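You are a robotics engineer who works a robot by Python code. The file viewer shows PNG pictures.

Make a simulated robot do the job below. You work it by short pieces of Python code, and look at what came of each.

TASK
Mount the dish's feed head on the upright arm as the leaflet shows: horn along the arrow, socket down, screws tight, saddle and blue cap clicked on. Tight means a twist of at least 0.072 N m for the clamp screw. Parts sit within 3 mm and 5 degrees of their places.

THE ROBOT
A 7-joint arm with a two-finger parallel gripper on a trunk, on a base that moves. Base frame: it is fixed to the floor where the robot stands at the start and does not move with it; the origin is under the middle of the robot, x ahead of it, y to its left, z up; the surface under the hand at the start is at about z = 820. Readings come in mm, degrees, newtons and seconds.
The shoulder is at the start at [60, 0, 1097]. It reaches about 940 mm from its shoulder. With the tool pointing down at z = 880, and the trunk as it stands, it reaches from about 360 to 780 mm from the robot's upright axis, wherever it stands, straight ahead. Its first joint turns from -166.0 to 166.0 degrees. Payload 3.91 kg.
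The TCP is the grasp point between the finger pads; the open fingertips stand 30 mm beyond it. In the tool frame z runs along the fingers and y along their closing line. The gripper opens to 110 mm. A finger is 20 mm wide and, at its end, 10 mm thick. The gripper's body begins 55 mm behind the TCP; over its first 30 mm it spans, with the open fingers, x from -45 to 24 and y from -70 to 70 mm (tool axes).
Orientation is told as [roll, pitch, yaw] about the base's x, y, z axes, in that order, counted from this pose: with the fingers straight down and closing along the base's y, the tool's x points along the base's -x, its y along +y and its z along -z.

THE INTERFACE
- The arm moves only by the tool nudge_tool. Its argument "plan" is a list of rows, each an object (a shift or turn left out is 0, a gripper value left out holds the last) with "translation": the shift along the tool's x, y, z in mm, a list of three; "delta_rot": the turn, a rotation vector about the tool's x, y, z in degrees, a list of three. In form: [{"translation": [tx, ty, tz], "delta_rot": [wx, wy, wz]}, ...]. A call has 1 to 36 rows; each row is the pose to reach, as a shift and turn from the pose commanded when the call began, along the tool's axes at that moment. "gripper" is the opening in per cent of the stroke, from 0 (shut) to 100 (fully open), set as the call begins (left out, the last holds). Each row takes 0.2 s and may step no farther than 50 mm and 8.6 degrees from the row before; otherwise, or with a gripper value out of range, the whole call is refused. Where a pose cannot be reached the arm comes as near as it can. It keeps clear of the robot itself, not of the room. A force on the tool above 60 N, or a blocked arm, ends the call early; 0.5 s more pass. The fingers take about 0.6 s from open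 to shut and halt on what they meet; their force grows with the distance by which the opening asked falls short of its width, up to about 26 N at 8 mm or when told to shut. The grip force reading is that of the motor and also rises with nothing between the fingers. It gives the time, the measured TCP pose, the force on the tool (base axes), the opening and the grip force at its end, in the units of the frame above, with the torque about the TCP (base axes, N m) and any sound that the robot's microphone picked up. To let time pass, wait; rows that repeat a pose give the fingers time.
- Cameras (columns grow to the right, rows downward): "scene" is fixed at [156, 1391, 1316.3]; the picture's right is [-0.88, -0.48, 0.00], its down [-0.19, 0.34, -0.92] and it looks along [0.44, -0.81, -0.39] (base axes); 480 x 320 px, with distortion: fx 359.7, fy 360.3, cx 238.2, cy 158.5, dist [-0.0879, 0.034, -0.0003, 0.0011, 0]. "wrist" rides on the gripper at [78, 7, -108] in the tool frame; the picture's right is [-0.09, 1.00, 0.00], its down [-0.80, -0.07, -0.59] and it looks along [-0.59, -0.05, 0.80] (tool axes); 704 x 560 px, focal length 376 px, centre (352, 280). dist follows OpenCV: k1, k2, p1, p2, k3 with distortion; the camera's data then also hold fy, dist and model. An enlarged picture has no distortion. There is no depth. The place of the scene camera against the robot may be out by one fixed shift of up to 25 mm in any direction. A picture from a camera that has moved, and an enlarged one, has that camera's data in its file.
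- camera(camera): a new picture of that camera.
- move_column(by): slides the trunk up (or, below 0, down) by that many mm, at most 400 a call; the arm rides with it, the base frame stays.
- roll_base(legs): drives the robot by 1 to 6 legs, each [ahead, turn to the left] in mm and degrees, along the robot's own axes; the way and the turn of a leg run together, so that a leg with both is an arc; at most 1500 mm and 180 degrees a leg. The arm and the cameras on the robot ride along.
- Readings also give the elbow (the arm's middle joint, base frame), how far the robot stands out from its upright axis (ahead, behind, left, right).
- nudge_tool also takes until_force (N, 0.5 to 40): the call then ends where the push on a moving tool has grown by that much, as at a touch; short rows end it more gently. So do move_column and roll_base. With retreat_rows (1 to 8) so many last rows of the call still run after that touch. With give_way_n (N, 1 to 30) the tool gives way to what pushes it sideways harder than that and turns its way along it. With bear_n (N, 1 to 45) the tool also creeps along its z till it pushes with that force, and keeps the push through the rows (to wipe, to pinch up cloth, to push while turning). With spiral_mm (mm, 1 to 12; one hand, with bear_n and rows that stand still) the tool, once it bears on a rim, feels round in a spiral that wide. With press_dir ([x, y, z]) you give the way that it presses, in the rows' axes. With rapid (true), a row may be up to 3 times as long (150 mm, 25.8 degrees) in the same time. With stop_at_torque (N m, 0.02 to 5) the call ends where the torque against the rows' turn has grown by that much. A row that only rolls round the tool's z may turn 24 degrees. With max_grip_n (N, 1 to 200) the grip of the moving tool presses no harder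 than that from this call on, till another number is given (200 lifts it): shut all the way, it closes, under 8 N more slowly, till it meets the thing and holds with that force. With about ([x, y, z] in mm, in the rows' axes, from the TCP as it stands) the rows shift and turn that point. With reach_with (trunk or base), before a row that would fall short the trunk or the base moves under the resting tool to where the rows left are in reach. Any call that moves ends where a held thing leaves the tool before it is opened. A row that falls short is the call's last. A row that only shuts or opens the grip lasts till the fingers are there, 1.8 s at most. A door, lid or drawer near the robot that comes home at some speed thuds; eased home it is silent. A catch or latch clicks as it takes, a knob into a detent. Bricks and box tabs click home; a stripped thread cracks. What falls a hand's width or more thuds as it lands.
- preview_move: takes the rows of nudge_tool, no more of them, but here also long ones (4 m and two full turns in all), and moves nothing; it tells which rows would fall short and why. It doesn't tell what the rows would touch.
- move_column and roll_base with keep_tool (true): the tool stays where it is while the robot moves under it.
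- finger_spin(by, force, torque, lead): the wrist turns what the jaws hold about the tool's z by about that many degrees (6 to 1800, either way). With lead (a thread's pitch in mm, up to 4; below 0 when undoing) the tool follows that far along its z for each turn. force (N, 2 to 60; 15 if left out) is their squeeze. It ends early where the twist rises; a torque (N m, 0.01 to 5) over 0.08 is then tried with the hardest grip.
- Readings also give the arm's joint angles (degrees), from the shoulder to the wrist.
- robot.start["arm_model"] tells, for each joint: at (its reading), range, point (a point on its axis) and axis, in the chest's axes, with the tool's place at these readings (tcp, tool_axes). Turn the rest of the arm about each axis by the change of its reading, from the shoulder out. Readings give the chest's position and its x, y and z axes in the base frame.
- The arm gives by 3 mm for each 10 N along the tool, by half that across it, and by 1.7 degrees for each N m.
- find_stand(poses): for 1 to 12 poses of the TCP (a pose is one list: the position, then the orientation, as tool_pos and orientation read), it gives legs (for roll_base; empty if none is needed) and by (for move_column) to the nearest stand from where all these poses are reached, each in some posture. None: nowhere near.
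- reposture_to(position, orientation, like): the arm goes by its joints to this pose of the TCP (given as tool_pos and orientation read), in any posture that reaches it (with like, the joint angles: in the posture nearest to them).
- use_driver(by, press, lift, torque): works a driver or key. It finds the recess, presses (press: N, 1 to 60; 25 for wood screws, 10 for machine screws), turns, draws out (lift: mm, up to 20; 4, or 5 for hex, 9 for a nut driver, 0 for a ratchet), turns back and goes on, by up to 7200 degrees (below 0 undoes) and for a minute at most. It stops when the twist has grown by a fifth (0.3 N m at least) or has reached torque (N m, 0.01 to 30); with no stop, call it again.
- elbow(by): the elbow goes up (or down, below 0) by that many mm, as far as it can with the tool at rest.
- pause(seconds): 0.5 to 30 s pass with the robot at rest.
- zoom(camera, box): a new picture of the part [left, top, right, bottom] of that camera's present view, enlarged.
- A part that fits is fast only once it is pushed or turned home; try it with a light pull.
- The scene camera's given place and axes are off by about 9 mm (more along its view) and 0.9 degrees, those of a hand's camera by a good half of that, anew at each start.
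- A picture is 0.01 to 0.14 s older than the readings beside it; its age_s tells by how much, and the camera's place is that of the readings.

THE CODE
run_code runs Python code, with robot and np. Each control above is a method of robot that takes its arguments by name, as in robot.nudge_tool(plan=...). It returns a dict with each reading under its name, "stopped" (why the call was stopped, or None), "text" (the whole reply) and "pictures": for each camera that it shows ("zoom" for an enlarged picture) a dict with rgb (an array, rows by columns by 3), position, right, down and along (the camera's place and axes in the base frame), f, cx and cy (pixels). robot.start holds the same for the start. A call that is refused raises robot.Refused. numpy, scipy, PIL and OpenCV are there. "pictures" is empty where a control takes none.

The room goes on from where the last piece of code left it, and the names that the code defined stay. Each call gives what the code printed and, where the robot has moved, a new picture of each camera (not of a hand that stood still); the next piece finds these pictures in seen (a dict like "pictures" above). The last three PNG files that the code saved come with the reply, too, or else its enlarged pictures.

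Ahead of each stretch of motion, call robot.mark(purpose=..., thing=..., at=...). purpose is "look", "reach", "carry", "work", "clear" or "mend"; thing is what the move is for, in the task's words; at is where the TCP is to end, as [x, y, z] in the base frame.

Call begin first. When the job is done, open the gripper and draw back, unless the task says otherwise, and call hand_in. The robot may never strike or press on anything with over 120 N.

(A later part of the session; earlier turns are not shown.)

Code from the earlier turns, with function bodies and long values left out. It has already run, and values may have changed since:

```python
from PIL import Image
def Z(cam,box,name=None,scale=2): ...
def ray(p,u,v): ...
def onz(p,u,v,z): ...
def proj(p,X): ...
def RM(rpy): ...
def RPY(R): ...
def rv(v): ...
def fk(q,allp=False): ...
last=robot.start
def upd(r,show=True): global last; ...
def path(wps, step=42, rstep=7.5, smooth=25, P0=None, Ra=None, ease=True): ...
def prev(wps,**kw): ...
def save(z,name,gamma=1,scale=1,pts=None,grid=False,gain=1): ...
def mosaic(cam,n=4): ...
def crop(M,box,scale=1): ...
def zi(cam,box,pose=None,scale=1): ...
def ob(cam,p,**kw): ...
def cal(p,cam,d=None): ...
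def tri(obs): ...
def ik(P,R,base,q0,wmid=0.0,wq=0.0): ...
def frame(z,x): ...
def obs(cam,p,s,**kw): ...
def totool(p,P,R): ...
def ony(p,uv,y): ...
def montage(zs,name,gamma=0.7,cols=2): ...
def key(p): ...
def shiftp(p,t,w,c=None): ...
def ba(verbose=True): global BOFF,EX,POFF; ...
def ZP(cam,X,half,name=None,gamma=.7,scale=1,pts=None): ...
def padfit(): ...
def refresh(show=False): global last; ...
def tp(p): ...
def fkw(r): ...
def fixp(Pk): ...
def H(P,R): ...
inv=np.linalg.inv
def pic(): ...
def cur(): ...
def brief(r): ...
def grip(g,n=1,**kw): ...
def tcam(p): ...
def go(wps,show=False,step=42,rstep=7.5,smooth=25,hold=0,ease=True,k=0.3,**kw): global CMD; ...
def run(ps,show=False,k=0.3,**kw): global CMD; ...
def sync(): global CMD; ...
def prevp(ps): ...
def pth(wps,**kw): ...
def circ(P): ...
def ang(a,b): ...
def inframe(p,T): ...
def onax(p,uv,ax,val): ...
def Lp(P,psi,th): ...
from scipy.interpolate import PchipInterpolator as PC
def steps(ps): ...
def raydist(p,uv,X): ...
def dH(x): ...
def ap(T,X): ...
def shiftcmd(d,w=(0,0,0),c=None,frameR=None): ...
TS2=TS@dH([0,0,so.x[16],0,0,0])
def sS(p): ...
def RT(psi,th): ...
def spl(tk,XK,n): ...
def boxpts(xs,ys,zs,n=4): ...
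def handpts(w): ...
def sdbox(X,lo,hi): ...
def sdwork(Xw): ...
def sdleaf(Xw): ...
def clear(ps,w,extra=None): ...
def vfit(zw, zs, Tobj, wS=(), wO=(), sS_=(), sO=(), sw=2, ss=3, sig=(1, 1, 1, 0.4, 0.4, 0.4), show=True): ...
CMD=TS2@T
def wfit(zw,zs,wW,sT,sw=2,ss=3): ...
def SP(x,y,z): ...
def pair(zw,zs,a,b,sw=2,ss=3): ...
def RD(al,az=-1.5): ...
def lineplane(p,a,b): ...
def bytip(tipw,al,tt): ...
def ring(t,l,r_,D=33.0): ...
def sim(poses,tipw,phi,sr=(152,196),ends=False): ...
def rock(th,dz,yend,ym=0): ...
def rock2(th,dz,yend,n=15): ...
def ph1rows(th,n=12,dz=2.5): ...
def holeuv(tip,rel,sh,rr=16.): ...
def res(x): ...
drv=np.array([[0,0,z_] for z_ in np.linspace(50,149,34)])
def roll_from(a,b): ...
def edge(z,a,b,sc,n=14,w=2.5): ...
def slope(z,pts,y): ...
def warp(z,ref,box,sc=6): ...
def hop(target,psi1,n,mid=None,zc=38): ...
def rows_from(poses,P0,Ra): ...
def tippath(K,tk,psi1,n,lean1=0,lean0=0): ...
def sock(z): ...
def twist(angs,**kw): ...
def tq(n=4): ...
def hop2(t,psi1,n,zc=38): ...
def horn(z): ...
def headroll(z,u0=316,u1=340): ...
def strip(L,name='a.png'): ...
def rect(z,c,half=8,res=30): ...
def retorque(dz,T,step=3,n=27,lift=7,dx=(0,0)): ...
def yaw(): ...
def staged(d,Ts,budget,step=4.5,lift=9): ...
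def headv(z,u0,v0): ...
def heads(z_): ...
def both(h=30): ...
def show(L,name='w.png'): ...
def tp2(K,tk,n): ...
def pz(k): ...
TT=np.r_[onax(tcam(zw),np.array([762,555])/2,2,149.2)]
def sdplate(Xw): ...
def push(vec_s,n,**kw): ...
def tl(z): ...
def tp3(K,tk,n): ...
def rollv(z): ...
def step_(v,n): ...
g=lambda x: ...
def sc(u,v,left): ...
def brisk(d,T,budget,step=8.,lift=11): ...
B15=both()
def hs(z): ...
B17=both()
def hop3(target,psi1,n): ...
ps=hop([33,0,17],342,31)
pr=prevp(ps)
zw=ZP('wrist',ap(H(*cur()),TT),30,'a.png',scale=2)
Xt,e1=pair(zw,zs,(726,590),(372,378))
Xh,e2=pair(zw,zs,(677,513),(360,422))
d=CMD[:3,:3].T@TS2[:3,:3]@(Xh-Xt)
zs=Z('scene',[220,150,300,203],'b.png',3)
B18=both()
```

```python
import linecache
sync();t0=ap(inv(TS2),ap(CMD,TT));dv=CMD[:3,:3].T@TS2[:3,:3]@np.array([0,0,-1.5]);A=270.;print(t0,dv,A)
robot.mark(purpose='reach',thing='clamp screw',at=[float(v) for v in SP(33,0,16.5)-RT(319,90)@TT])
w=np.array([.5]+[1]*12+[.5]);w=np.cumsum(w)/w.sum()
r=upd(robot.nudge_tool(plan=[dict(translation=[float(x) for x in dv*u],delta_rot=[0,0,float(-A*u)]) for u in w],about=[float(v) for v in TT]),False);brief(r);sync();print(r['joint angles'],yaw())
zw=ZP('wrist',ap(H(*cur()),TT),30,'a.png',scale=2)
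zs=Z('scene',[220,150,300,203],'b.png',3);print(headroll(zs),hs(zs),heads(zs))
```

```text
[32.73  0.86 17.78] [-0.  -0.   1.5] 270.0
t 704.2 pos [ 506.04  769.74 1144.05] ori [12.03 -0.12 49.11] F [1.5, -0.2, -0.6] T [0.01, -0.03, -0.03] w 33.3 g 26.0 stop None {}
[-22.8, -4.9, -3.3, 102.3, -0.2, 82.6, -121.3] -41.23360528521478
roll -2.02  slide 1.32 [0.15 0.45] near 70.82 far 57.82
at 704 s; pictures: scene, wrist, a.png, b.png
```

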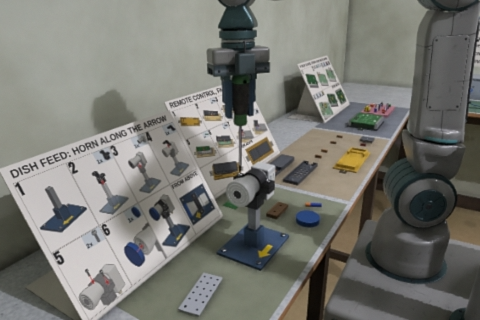

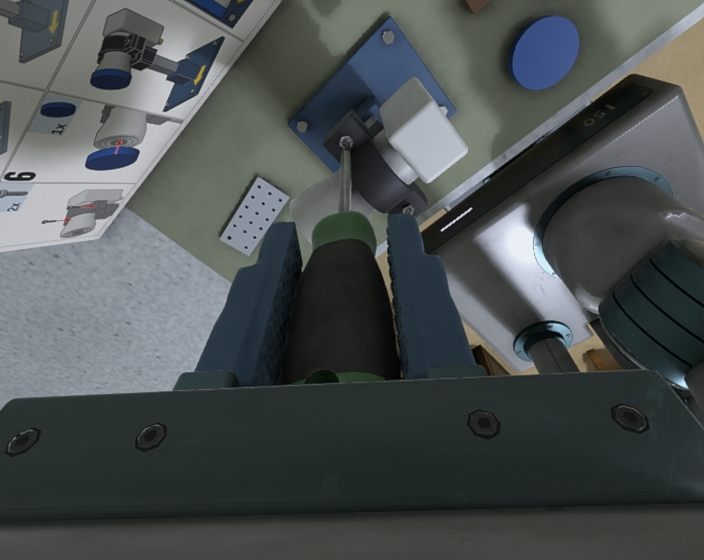

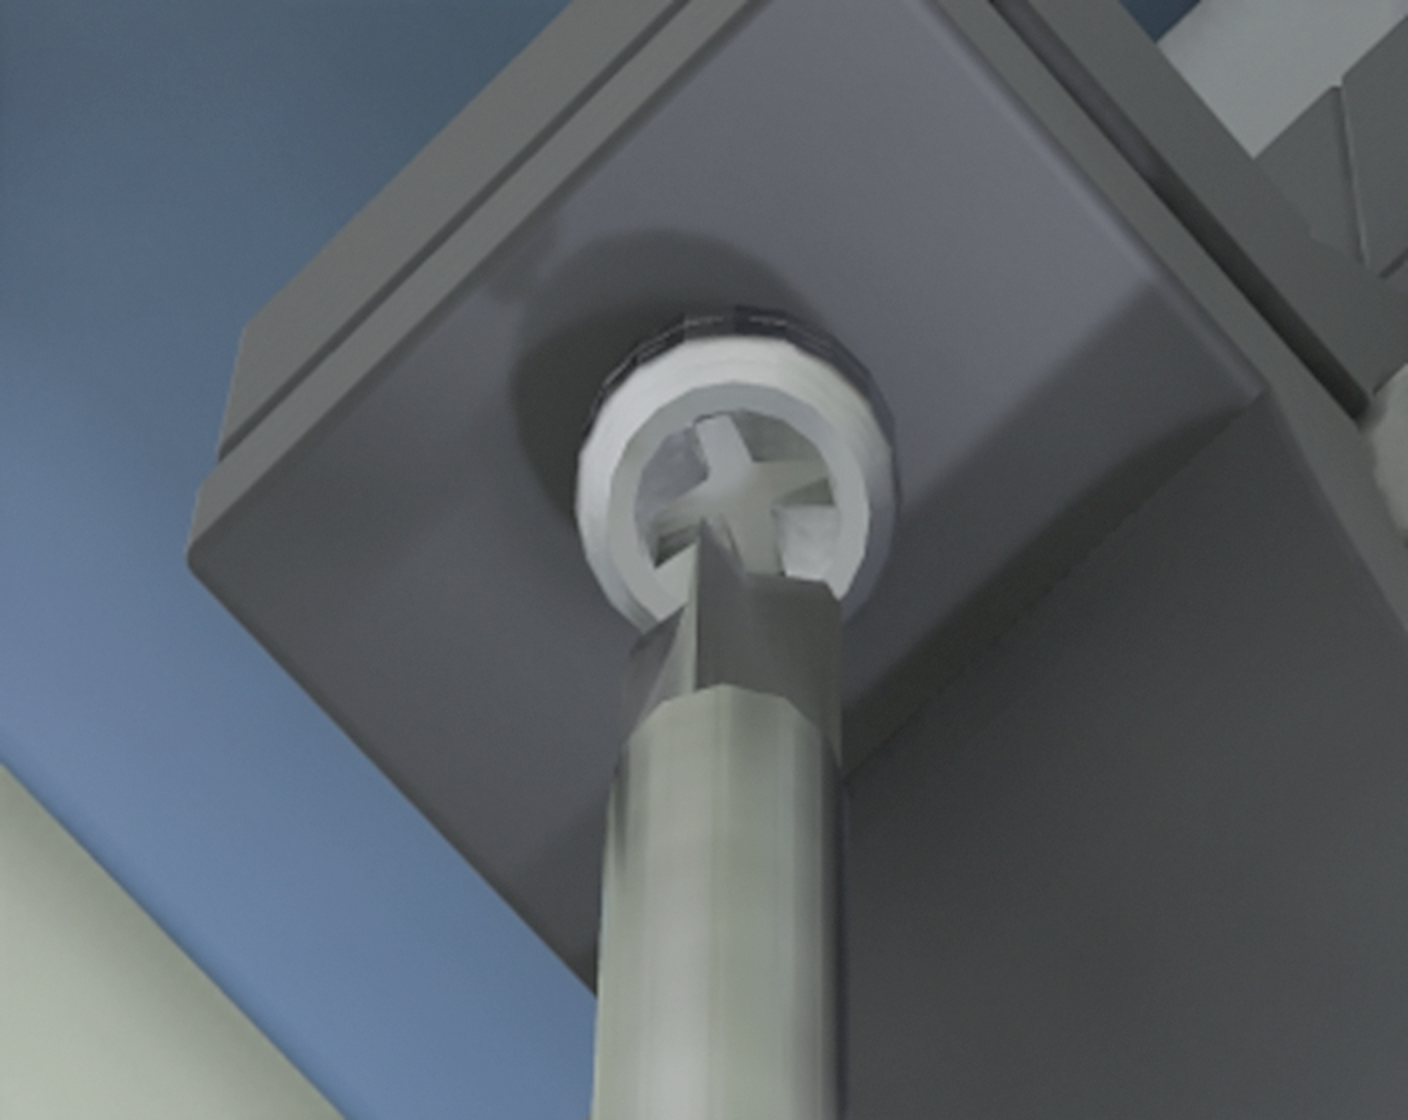

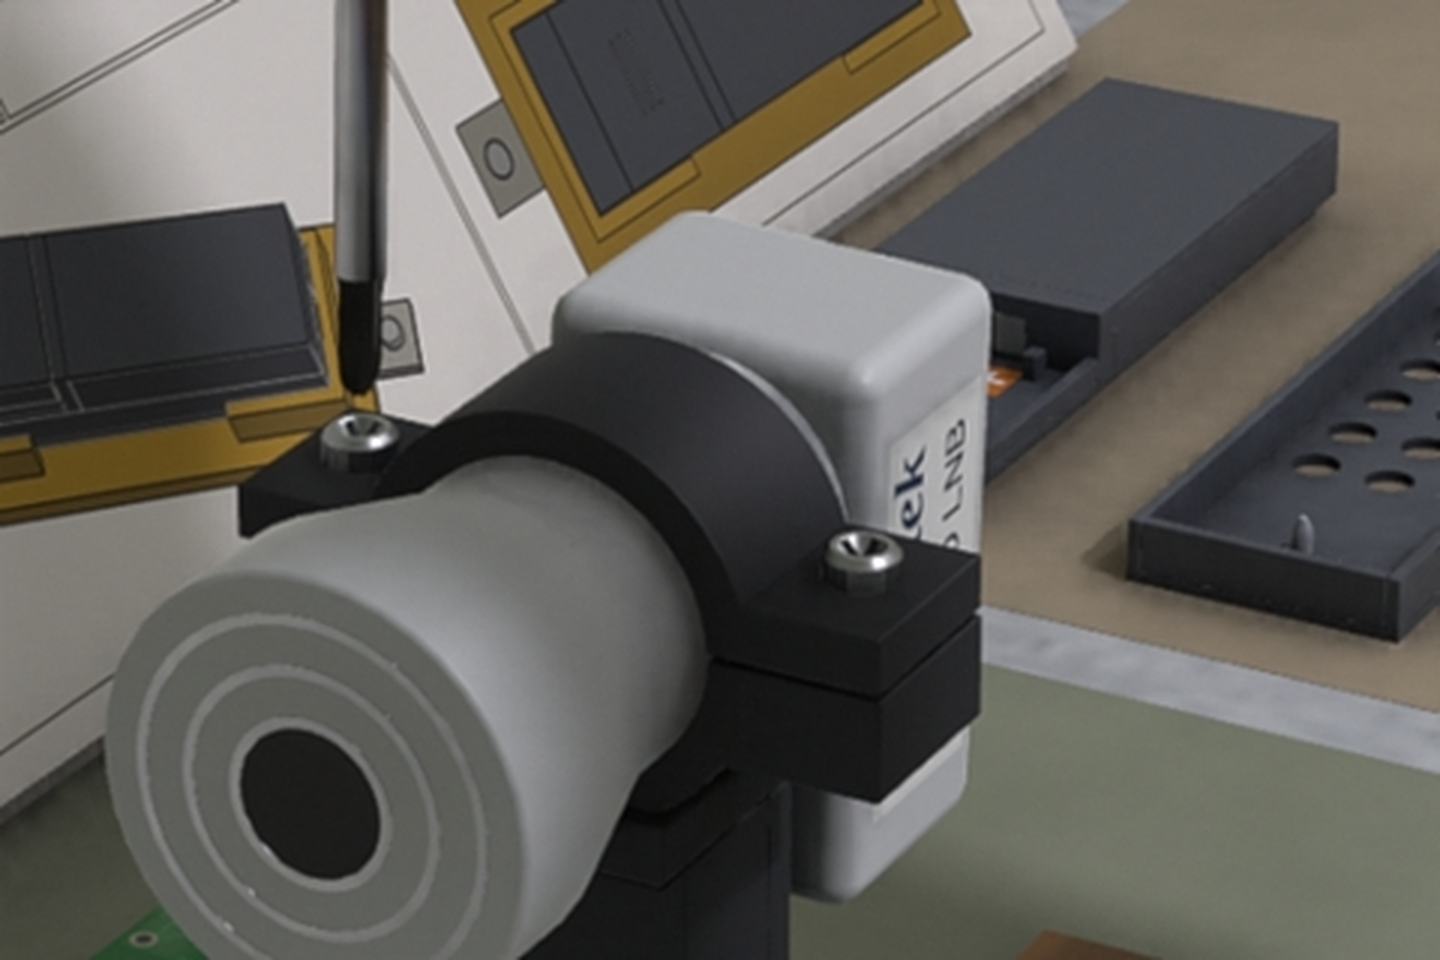

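```python
Xt,e1=pair(zw,zs,(730,607),(358,395));Xh,e2=pair(zw,zs,(738,513),(360,428));sync();d=CMD[:3,:3].T@TS2[:3,:3]@(Xh-Xt);print(Xt,Xh,d,yaw())
assert np.hypot(d[0],d[1])<3.4 and 1.5<d[2]<6.5
SH=[]
def snap(xo): SH.append((last['t'],last['orientation'][2],ZP('wrist',SP(xo,0,12),30),Z('scene',[220,150,300,203]),xo))
def burst(A,T,step=2.,d=None,bear=10):
    y0=last['orientation'][2];base=[float(d[0]),float(d[1]),float(d[2]+3)] if d is not None else [0,0,1. if last['stopped'] else 0.]
    rows=[dict(translation=[base[0],base[1],base[2]*t],delta_rot=[0,0,0]) for t in ((.3,.7,1,1) if d is not None else ())]
    rows+=[dict(translation=base,delta_rot=[0,0,float(step*i)]) for i in range(1,int(A/step)+1)]
    r=upd(robot.nudge_tool(plan=rows,about=[float(v) for v in TT],bear_n=bear,stop_at_torque=T),False)
    print('T',T,'turned %.1f'%((y0-r['orientation'][2]+30)%360-30),r['t'],r['force'],r['ft_torque'],(r['stopped'] or '')[:20],r.get('heard'),'q7',r['joint angles'][6]);return r
def lift():
    z_=ap(inv(TS2),np.array(last['tool_pos']))[2]-TT[2]
    r=upd(robot.nudge_tool(plan=[dict(translation=[0,0,-float((16-z_+(0 if last['stopped'] else 2))*t)],delta_rot=[0,0,-a]) for t,a in ((.5,1),(1,3))],about=[float(v) for v in TT]),False);sync();return r
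def report(L,name='c.png'):
    for s in L: print(s[0],s[1],headroll(s[3]),hs(s[3]),heads(s[3]))
    ims=[rect(s[2],[s[4],0,12],res=22) for s in L];ims+=[0*ims[0]]*(-len(ims)%4);Image.fromarray(np.vstack([np.hstack(ims[i:i+4]) for i in range(0,len(ims),4)])).save(name)
robot.mark(purpose='work',thing='clamp screw',at=[float(v) for v in CMD[:3,3]+[0,0,-8]])
snap(-33);Ts=[.04,.06,.08,.10,.12]
for i in range(5):
    r=burst(20,Ts[0],d=d if i==0 else None);snap(-33)
    if r['stopped']: Ts.pop(0)
    if not Ts: break
lift();snap(-33);report(SH);print(Ts)
zs=Z('scene',[220,150,300,203],'b.png',3)
```

```text
[32.28  0.53 16.48] [32.85 -0.39 11.74] [1.02 0.38 4.74] -41.23360528521478
T 0.04 turned 19.8 707.5 [0.2, -0.1, 7.6] [0.07, -0.01, -0.01]  None q7 -101.5
T 0.04 turned 19.9 710.0 [-0.9, -0.5, 9.6] [0.0, 0.16, 0.03]  None q7 -81.4
T 0.04 turned 20.1 712.6 [-0.6, -0.2, 7.0] [-0.04, 0.08, 0.02]  None q7 -61.7
T 0.04 turned 8.9 714.9 [0.0, -0.1, 0.1] [-0.11, -0.02, 0.04] stopped in row 6: th None q7 -52.4
T 0.06 turned 1.3 716.1 [0.5, -0.7, 1.2] [-0.11, -0.02, 0.19] stopped in row 3: th None q7 -51.1
704.2 138.9 roll -2.00  slide 1.32 [0.15 0.45] near 70.82 far 57.83
707.5 119.1 roll -0.54  slide 0.65 [-0.18  0.34] near 70.75 far 57.84
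710.0 99.2 roll 1.22  slide 0.38 [-0.05 -0.08] near 70.75 far 57.86
712.6 79.1 roll 1.59  slide 0.59 [-0.25 -0.17] near 70.75 far 57.88
714.9 70.2 roll 1.78  slide 0.02 [ 0.02 -0.55] near 70.76 far 57.90
716.1 68.9 roll 1.73  slide -0.07 [-0.08 -0.61] near 70.76 far 57.89
717.2 71.6 roll 1.62  slide -0.19 [ 0.07 -0.81] near 70.77 far 57.91
[0.08, 0.1, 0.12]
at 718 s; pictures: scene, wrist, c.png, b.png
```

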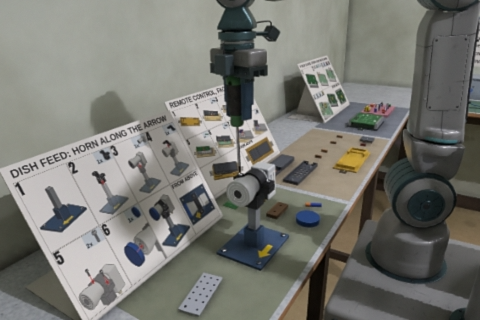

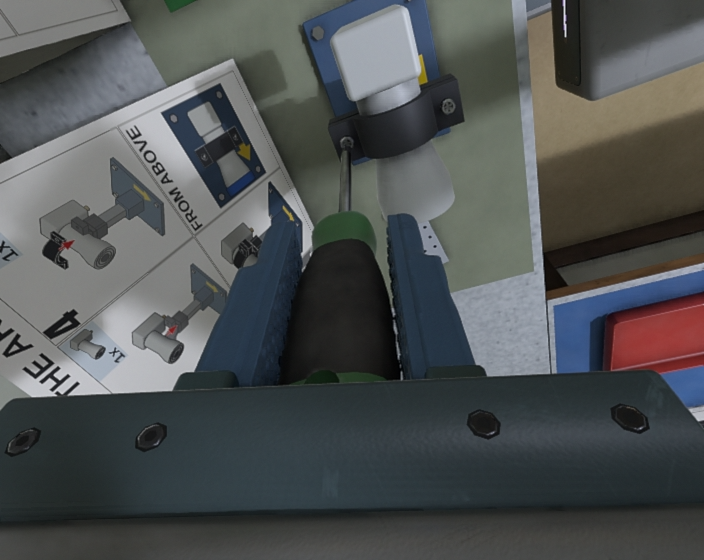

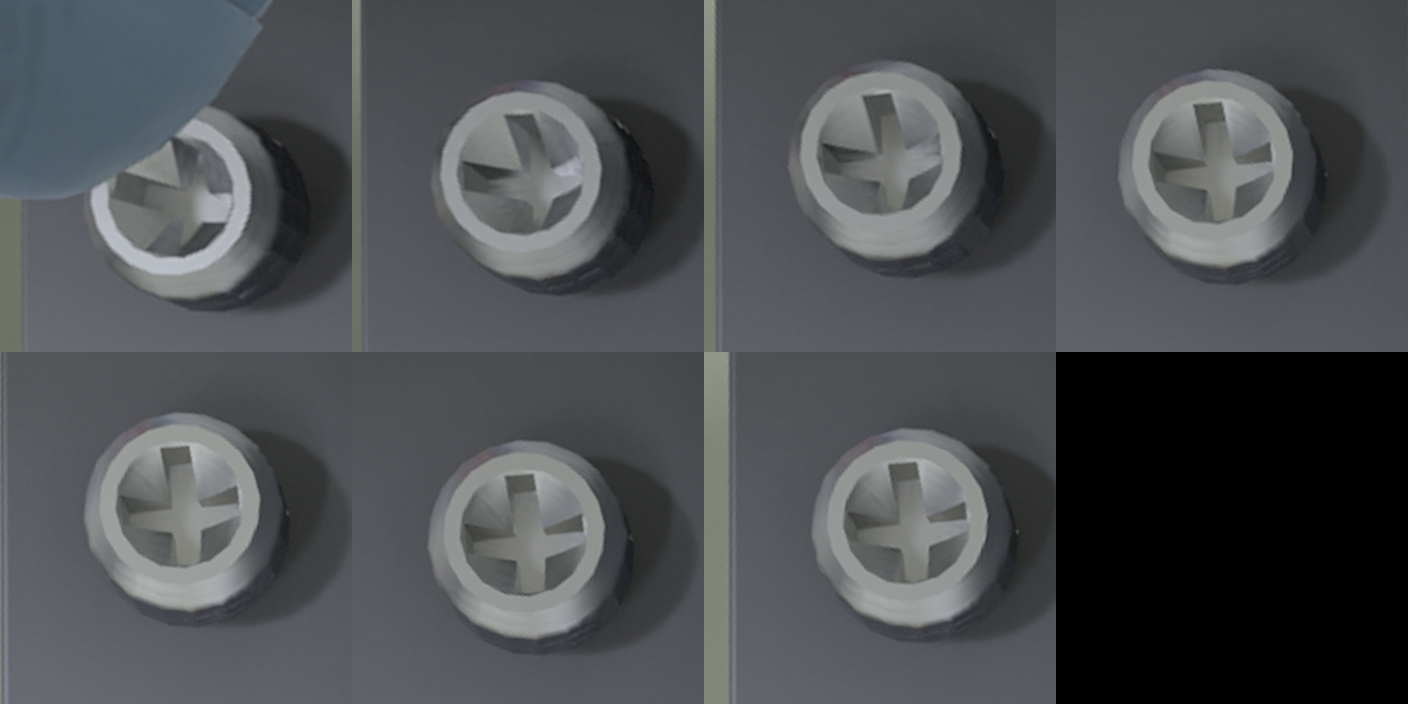

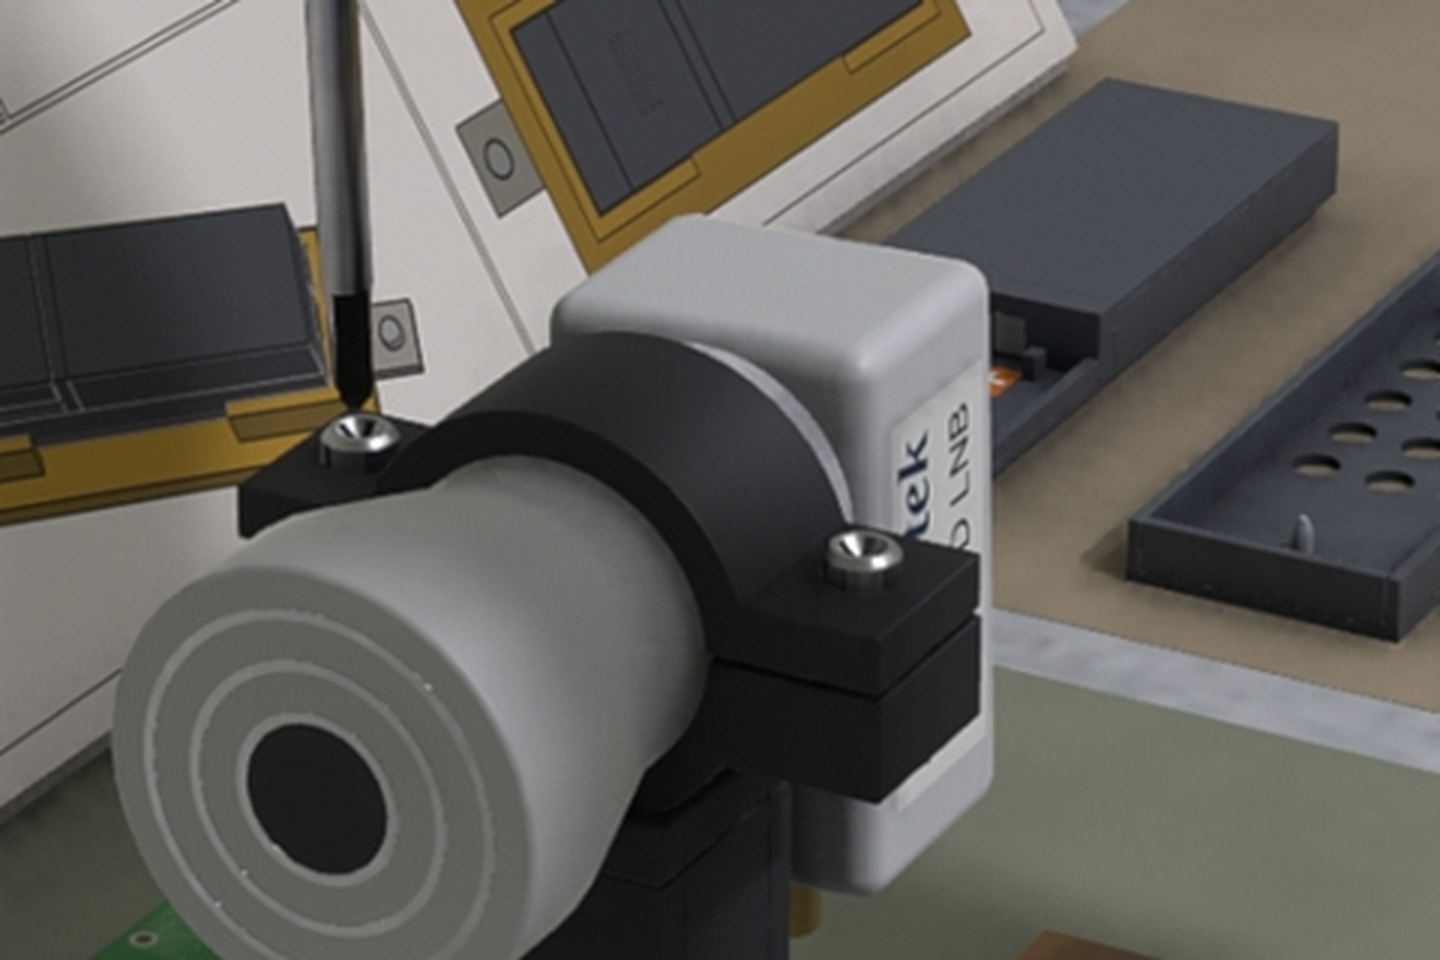

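```python
zw=ZP('wrist',ap(H(*cur()),TT),30,'a.png',scale=2);print(yaw(),last['width'])
```

```text
-108.4738274374736 33.3
at 718 s; pictures: a.png
```

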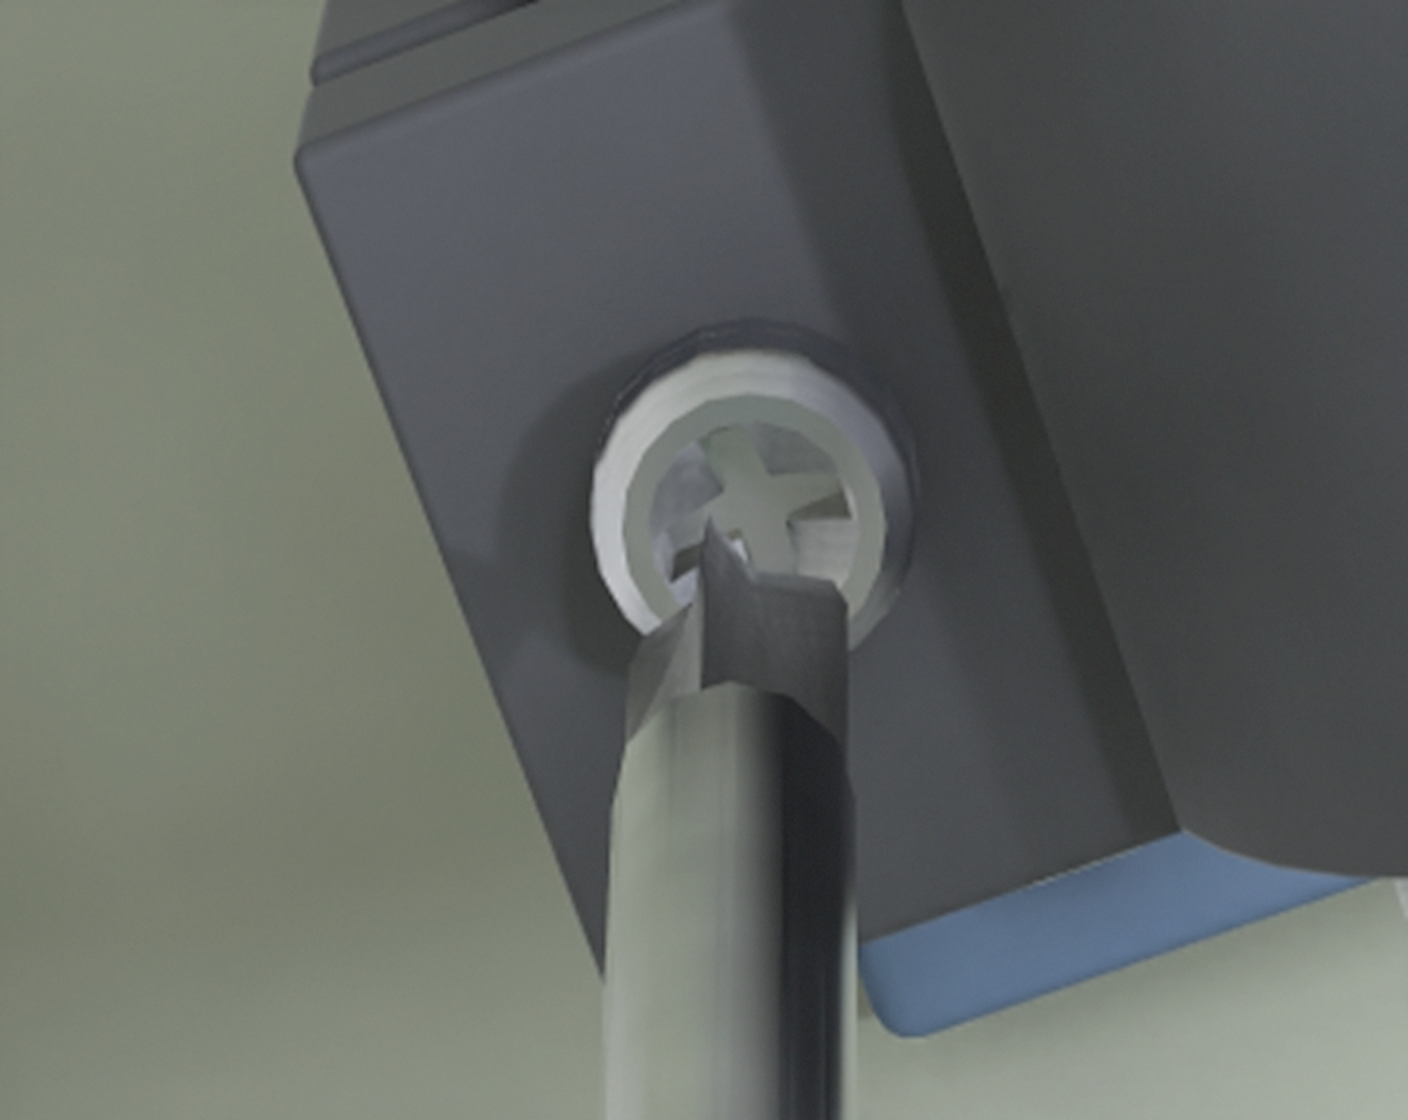

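```python
Xt,e1=pair(zw,zs,(737,603),(352,409));Xh,e2=pair(zw,zs,(755,525),(360,428));sync();d=CMD[:3,:3].T@TS2[:3,:3]@(Xh-Xt);print(Xt,Xh,d,yaw())
assert np.hypot(d[0],d[1])<3.4 and 1.0<d[2]<6.5
robot.mark(purpose='work',thing='clamp screw',at=[float(v) for v in CMD[:3,3]+[0,0,-6]])
n0=len(SH)-1;Ts=[.10,.12]
for i in range(5):
    r=burst(21,Ts[0],step=3.,d=d if i==0 else None);snap(-33)
    if r['stopped']: Ts.pop(0)
    if not Ts or hs(SH[-1][3])[1]<-1.9 or abs(rollv(SH[-1][3]))>3.5: break
lift();snap(-33);report(SH[n0:]);print(Ts,last['width'])
zs=Z('scene',[220,150,300,203],'b.png',3);zw=ZP('wrist',ap(H(*cur()),TT),30,'a.png',scale=2)
```

```text
[34.22  1.03 14.59] [33.54  0.06 11.86] [1.09 0.41 2.74] -108.4738274374736
T 0.1 turned 3.0 720.1 [0.0, -0.6, 0.5] [0.02, 0.01, 0.06] stopped in row 7: th None q7 -50.9
T 0.12 turned 0.2 721.4 [-0.2, -0.5, -0.2] [-0.14, 0.03, 0.0] stopped in row 2: th None q7 -50.1
717.2 71.6 roll 1.62  slide -0.19 [ 0.07 -0.81] near 70.77 far 57.91
720.1 68.6 roll 1.60  slide -0.39 [ 0.05 -1.06] near 70.77 far 57.90
721.4 68.4 roll 1.69  slide -0.52 [ 0.   -1.17] near 70.78 far 57.92
722.5 71.0 roll 1.76  slide -0.50 [ 0.02 -1.16] near 70.77 far 57.91
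[] 33.2
at 724 s; pictures: scene, wrist, c.png, b.png, a.png
```

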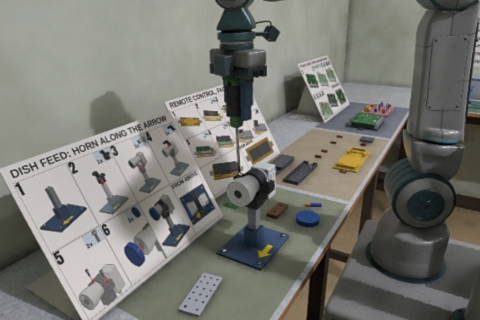

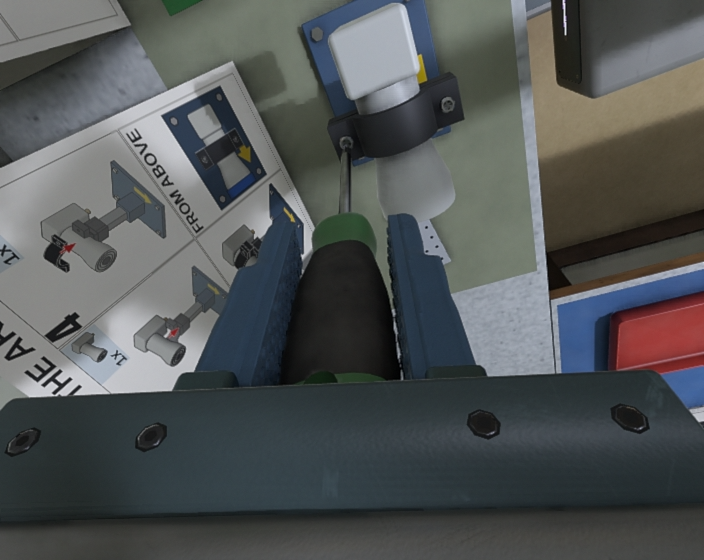

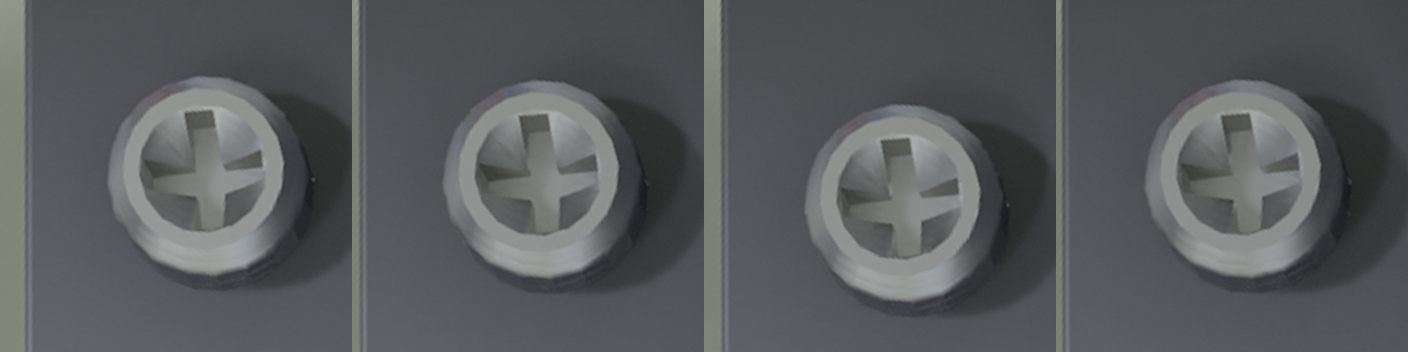

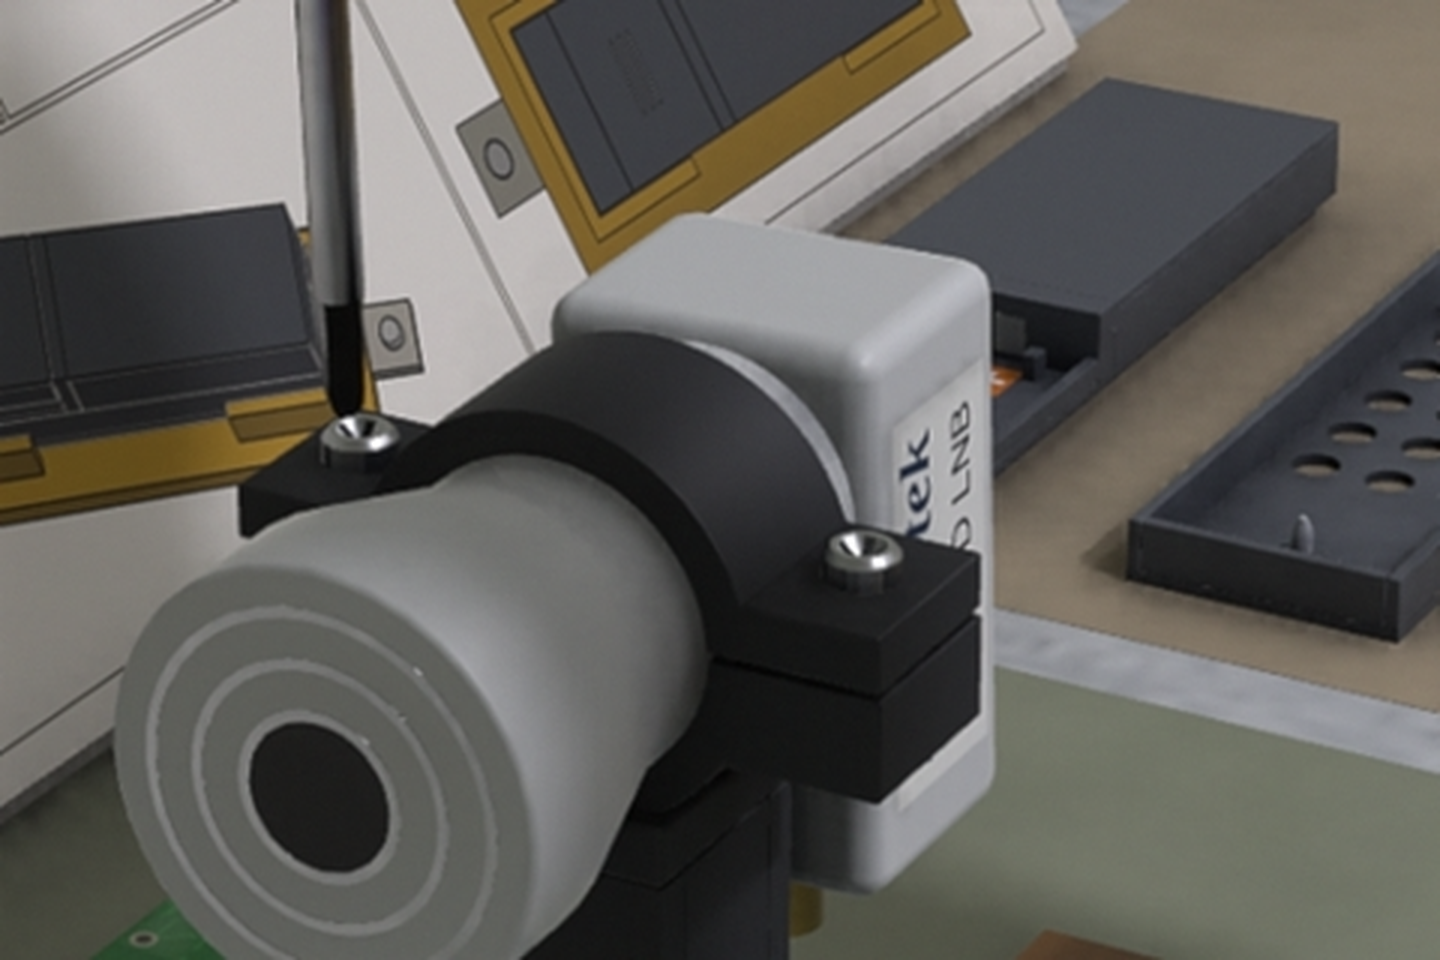

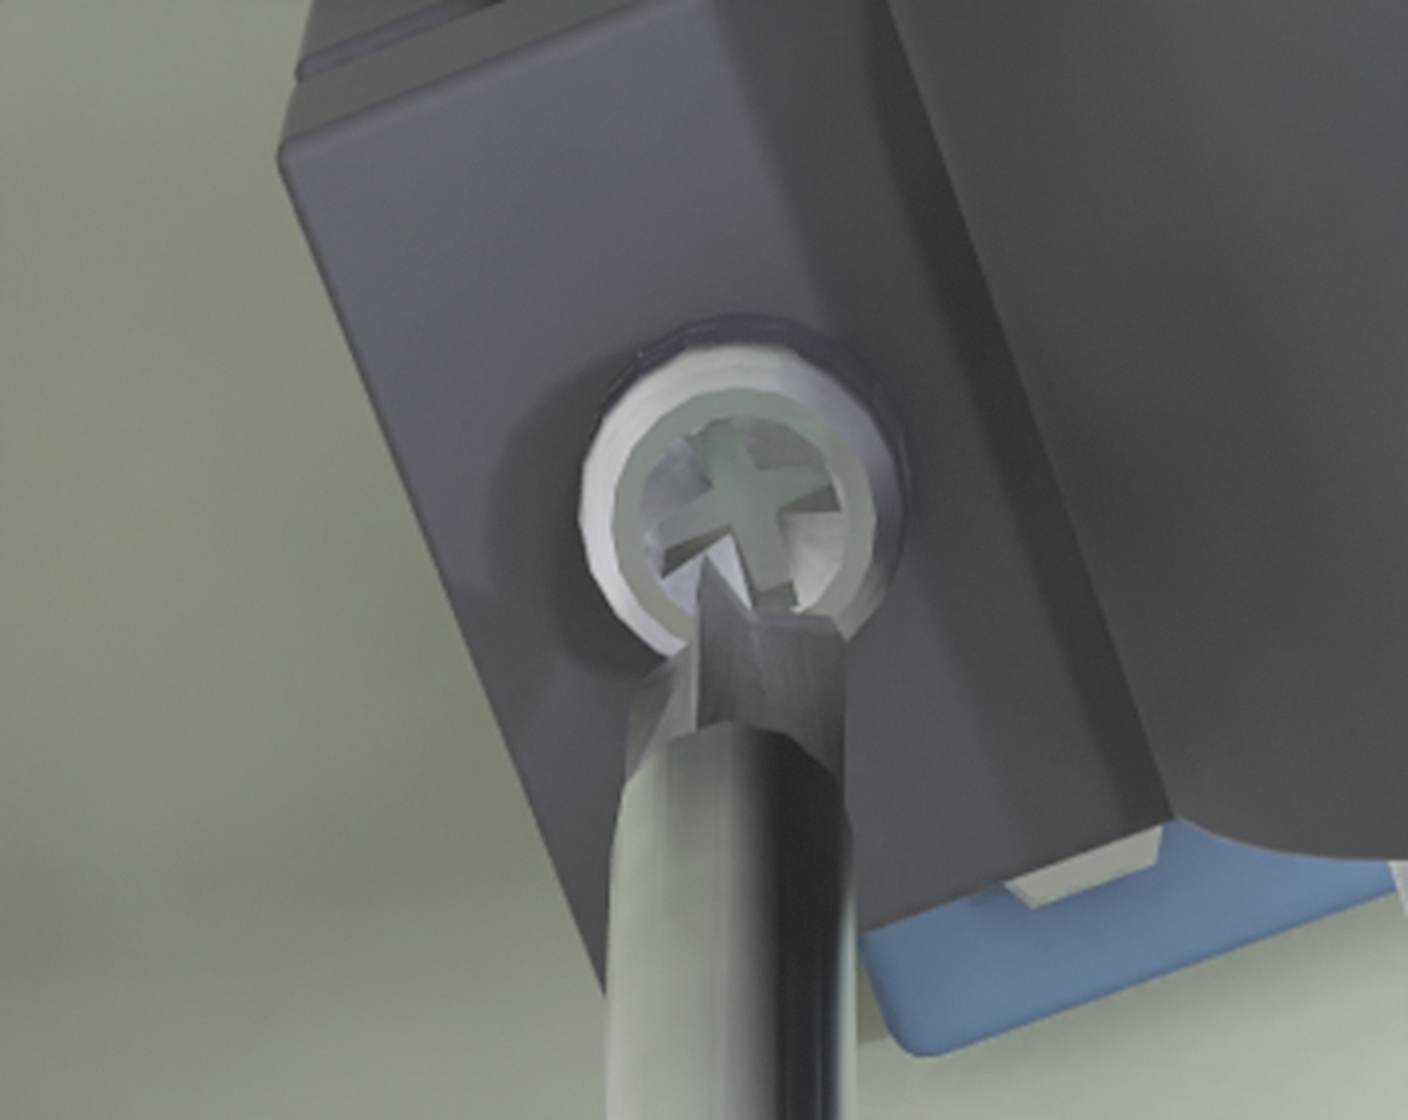

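```python
Xt,e1=pair(zw,zs,(737,640),(345,417));Xh,e2=pair(zw,zs,(744,520),(360,428));sync();print(Xt,Xh,ap(inv(TS2),ap(CMD,TT)))
off=(Xt-Xh)+[33,0,11.9]-ap(inv(TS2),ap(CMD,TT));print('off',off)
ps=hop(np.array([-33,0,16.5])-.7*off,-107,11);a=clear(ps,33.2,drv);pr=prevp(ps);assert 'every row' in pr['text']
robot.mark(purpose='reach',thing='clamp screw',at=[float(v) for v in ps[-1][0]])
r=run(ps)
zw=ZP('wrist',ap(H(*cur()),TT),30,'a.png',scale=2)
zs=Z('scene',[220,150,300,203],'b.png',3);print(headroll(zs),hs(zs),heads(zs),yaw())
```

```text
[33.83  1.59 13.65] [32.96 -0.69 11.47] [33.68 -0.99 14.2 ]
off [ 0.19  3.26 -0.12]
clearance work/leaflet/table [ 10.9  166.83 175.45] [ 0  0 10]
11 every row is in reach
t 726.1 pos [ 438.13  772.48 1144.88] ori [ 12.12  -0.17 -16.26] F [0.5, -0.5, -1.0] T [0.0, -0.01, -0.04] w 33.2 g 25.5 stop None {}
  q [-20.3, -14.6, 2.5, 111.3, 0.7, 83.1, -52.8] elbow [110.6, 650.1, 1354.8] chest z 976.5
roll 1.71  slide -0.49 [ 0.05 -1.2 ] near 70.77 far 57.92 -106.59746680753916
at 726 s; pictures: scene, wrist, a.png, b.png
```

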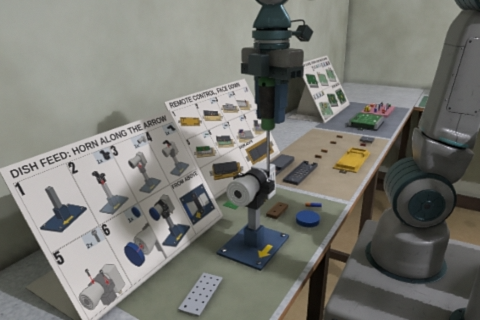

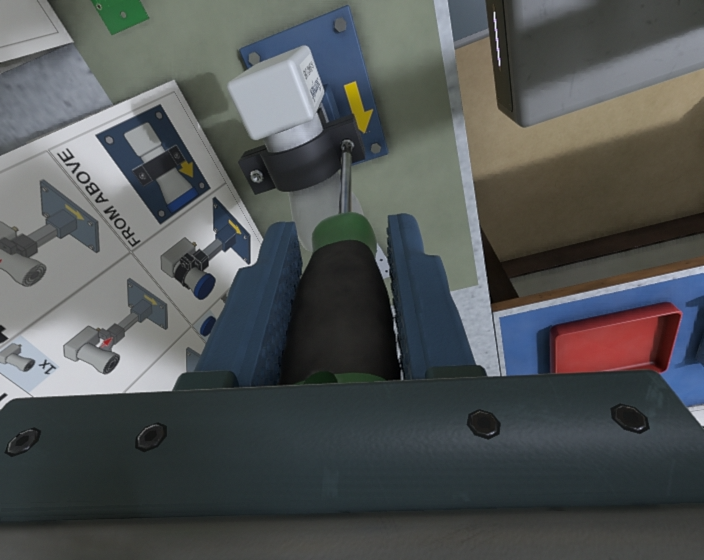

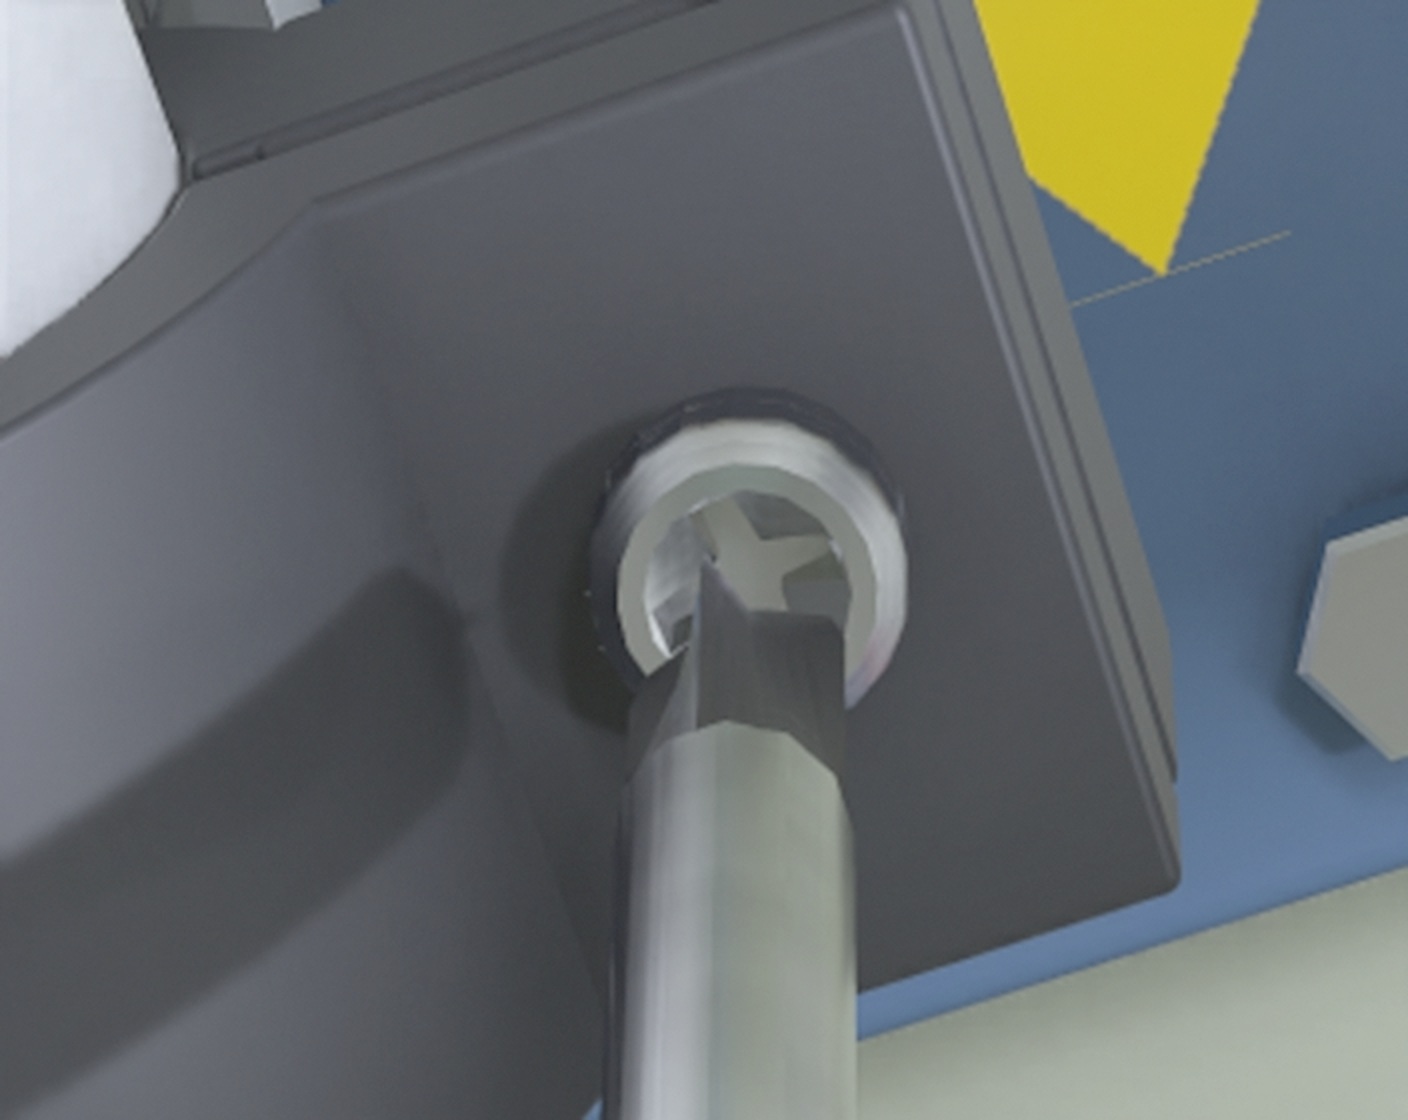

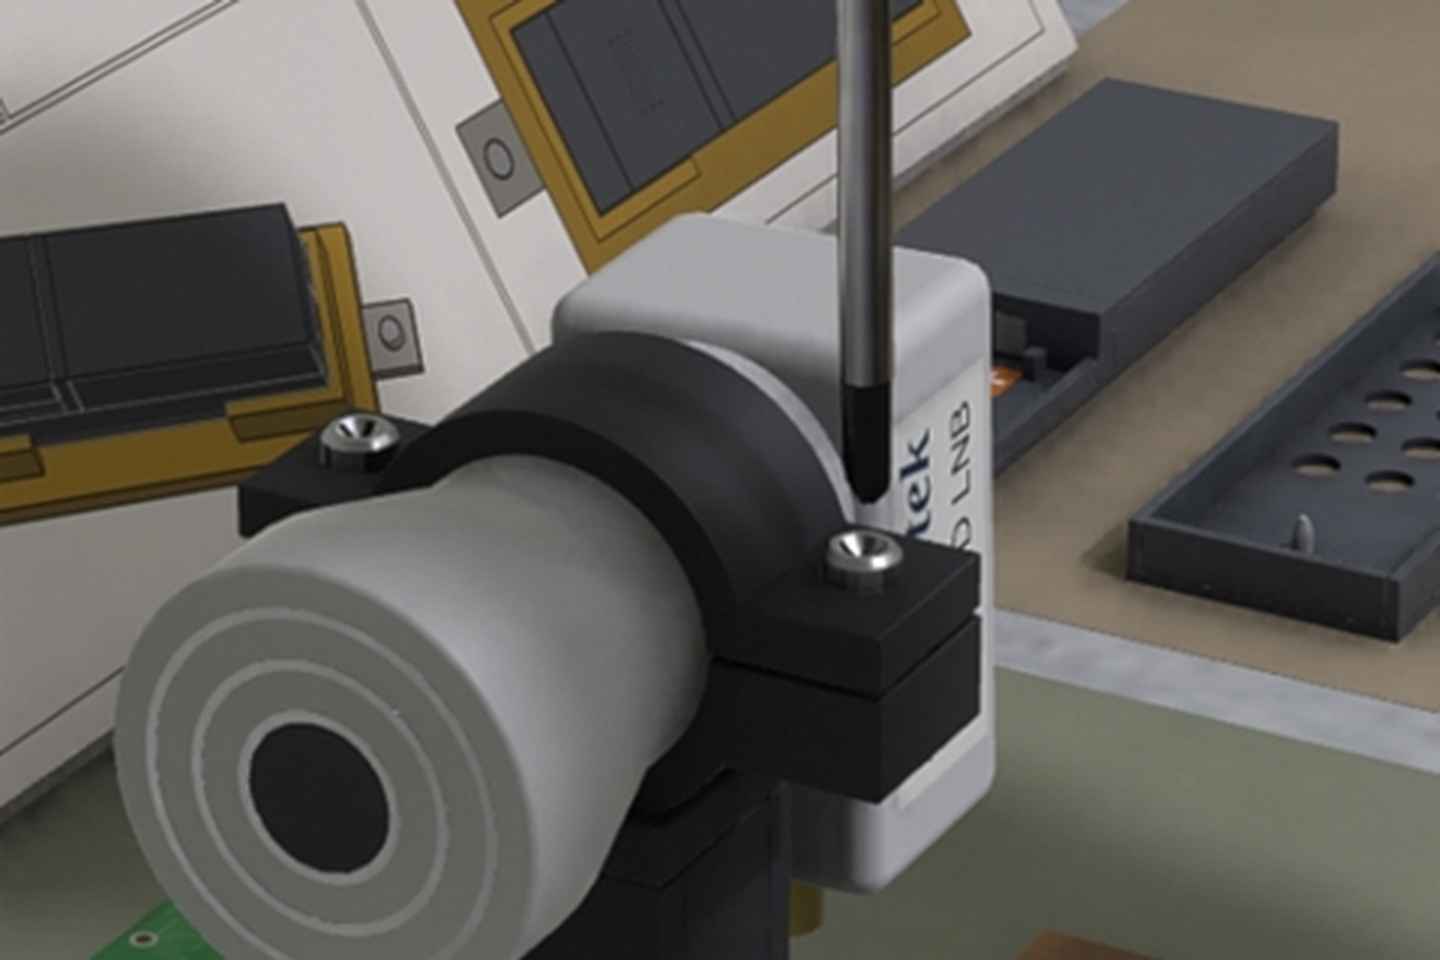

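```python
Xt,e1=pair(zw,zs,(735,640),(869,504));Xh,e2=pair(zw,zs,(748,594),(863,546));sync();d=CMD[:3,:3].T@TS2[:3,:3]@(Xh-Xt);print(Xt,Xh,d,yaw())
assert np.hypot(d[0],d[1])<3.4 and 1.0<d[2]<6.5
TT=np.array([-2.0,-1.3,149.2])
robot.mark(purpose='work',thing='clamp screw',at=[float(v) for v in CMD[:3,3]+[0,0,-8]])
n0=len(SH);snap(33)
r=burst(44,.11,step=2.,d=d);snap(33)
if not r['stopped'] and hs(SH[-1][3])[1]>-1.9 and abs(rollv(SH[-1][3]))<3.5:
    r=burst(30,.09,step=2.);snap(33)
lift();snap(33);report(SH[n0:]);print(last['width'])
zs=Z('scene',[220,150,300,203],'b.png',3);zw=ZP('wrist',ap(H(*cur()),TT),30,'a.png',scale=2)
```

```text
[-33.67  -0.47  17.04] [-33.55   0.06  11.96] [-0.53  0.02  5.09] -106.59746680753916
T 0.11 turned 44.2 731.8 [-0.4, 0.7, 10.9] [-0.08, -0.02, 0.05]  None q7 -10.4
T 0.09 turned 30.1 735.6 [-0.3, -1.0, 7.9] [-0.07, -0.04, 0.0]  None q7 18.5
726.1 73.5 roll 1.66  slide -0.48 [ 0.05 -1.2 ] near 70.77 far 57.92
731.8 29.3 roll -1.22  slide -0.71 [ 0.11 -1.83] near 70.97 far 57.77
735.6 -0.8 roll -1.41  slide -0.86 [ 0.08 -2.  ] near 71.03 far 57.57
736.7 2.4 roll -1.28  slide -0.93 [ 0.04 -2.05] near 71.02 far 57.58
33.2
at 737 s; pictures: scene, wrist, c.png, b.png, a.png
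```

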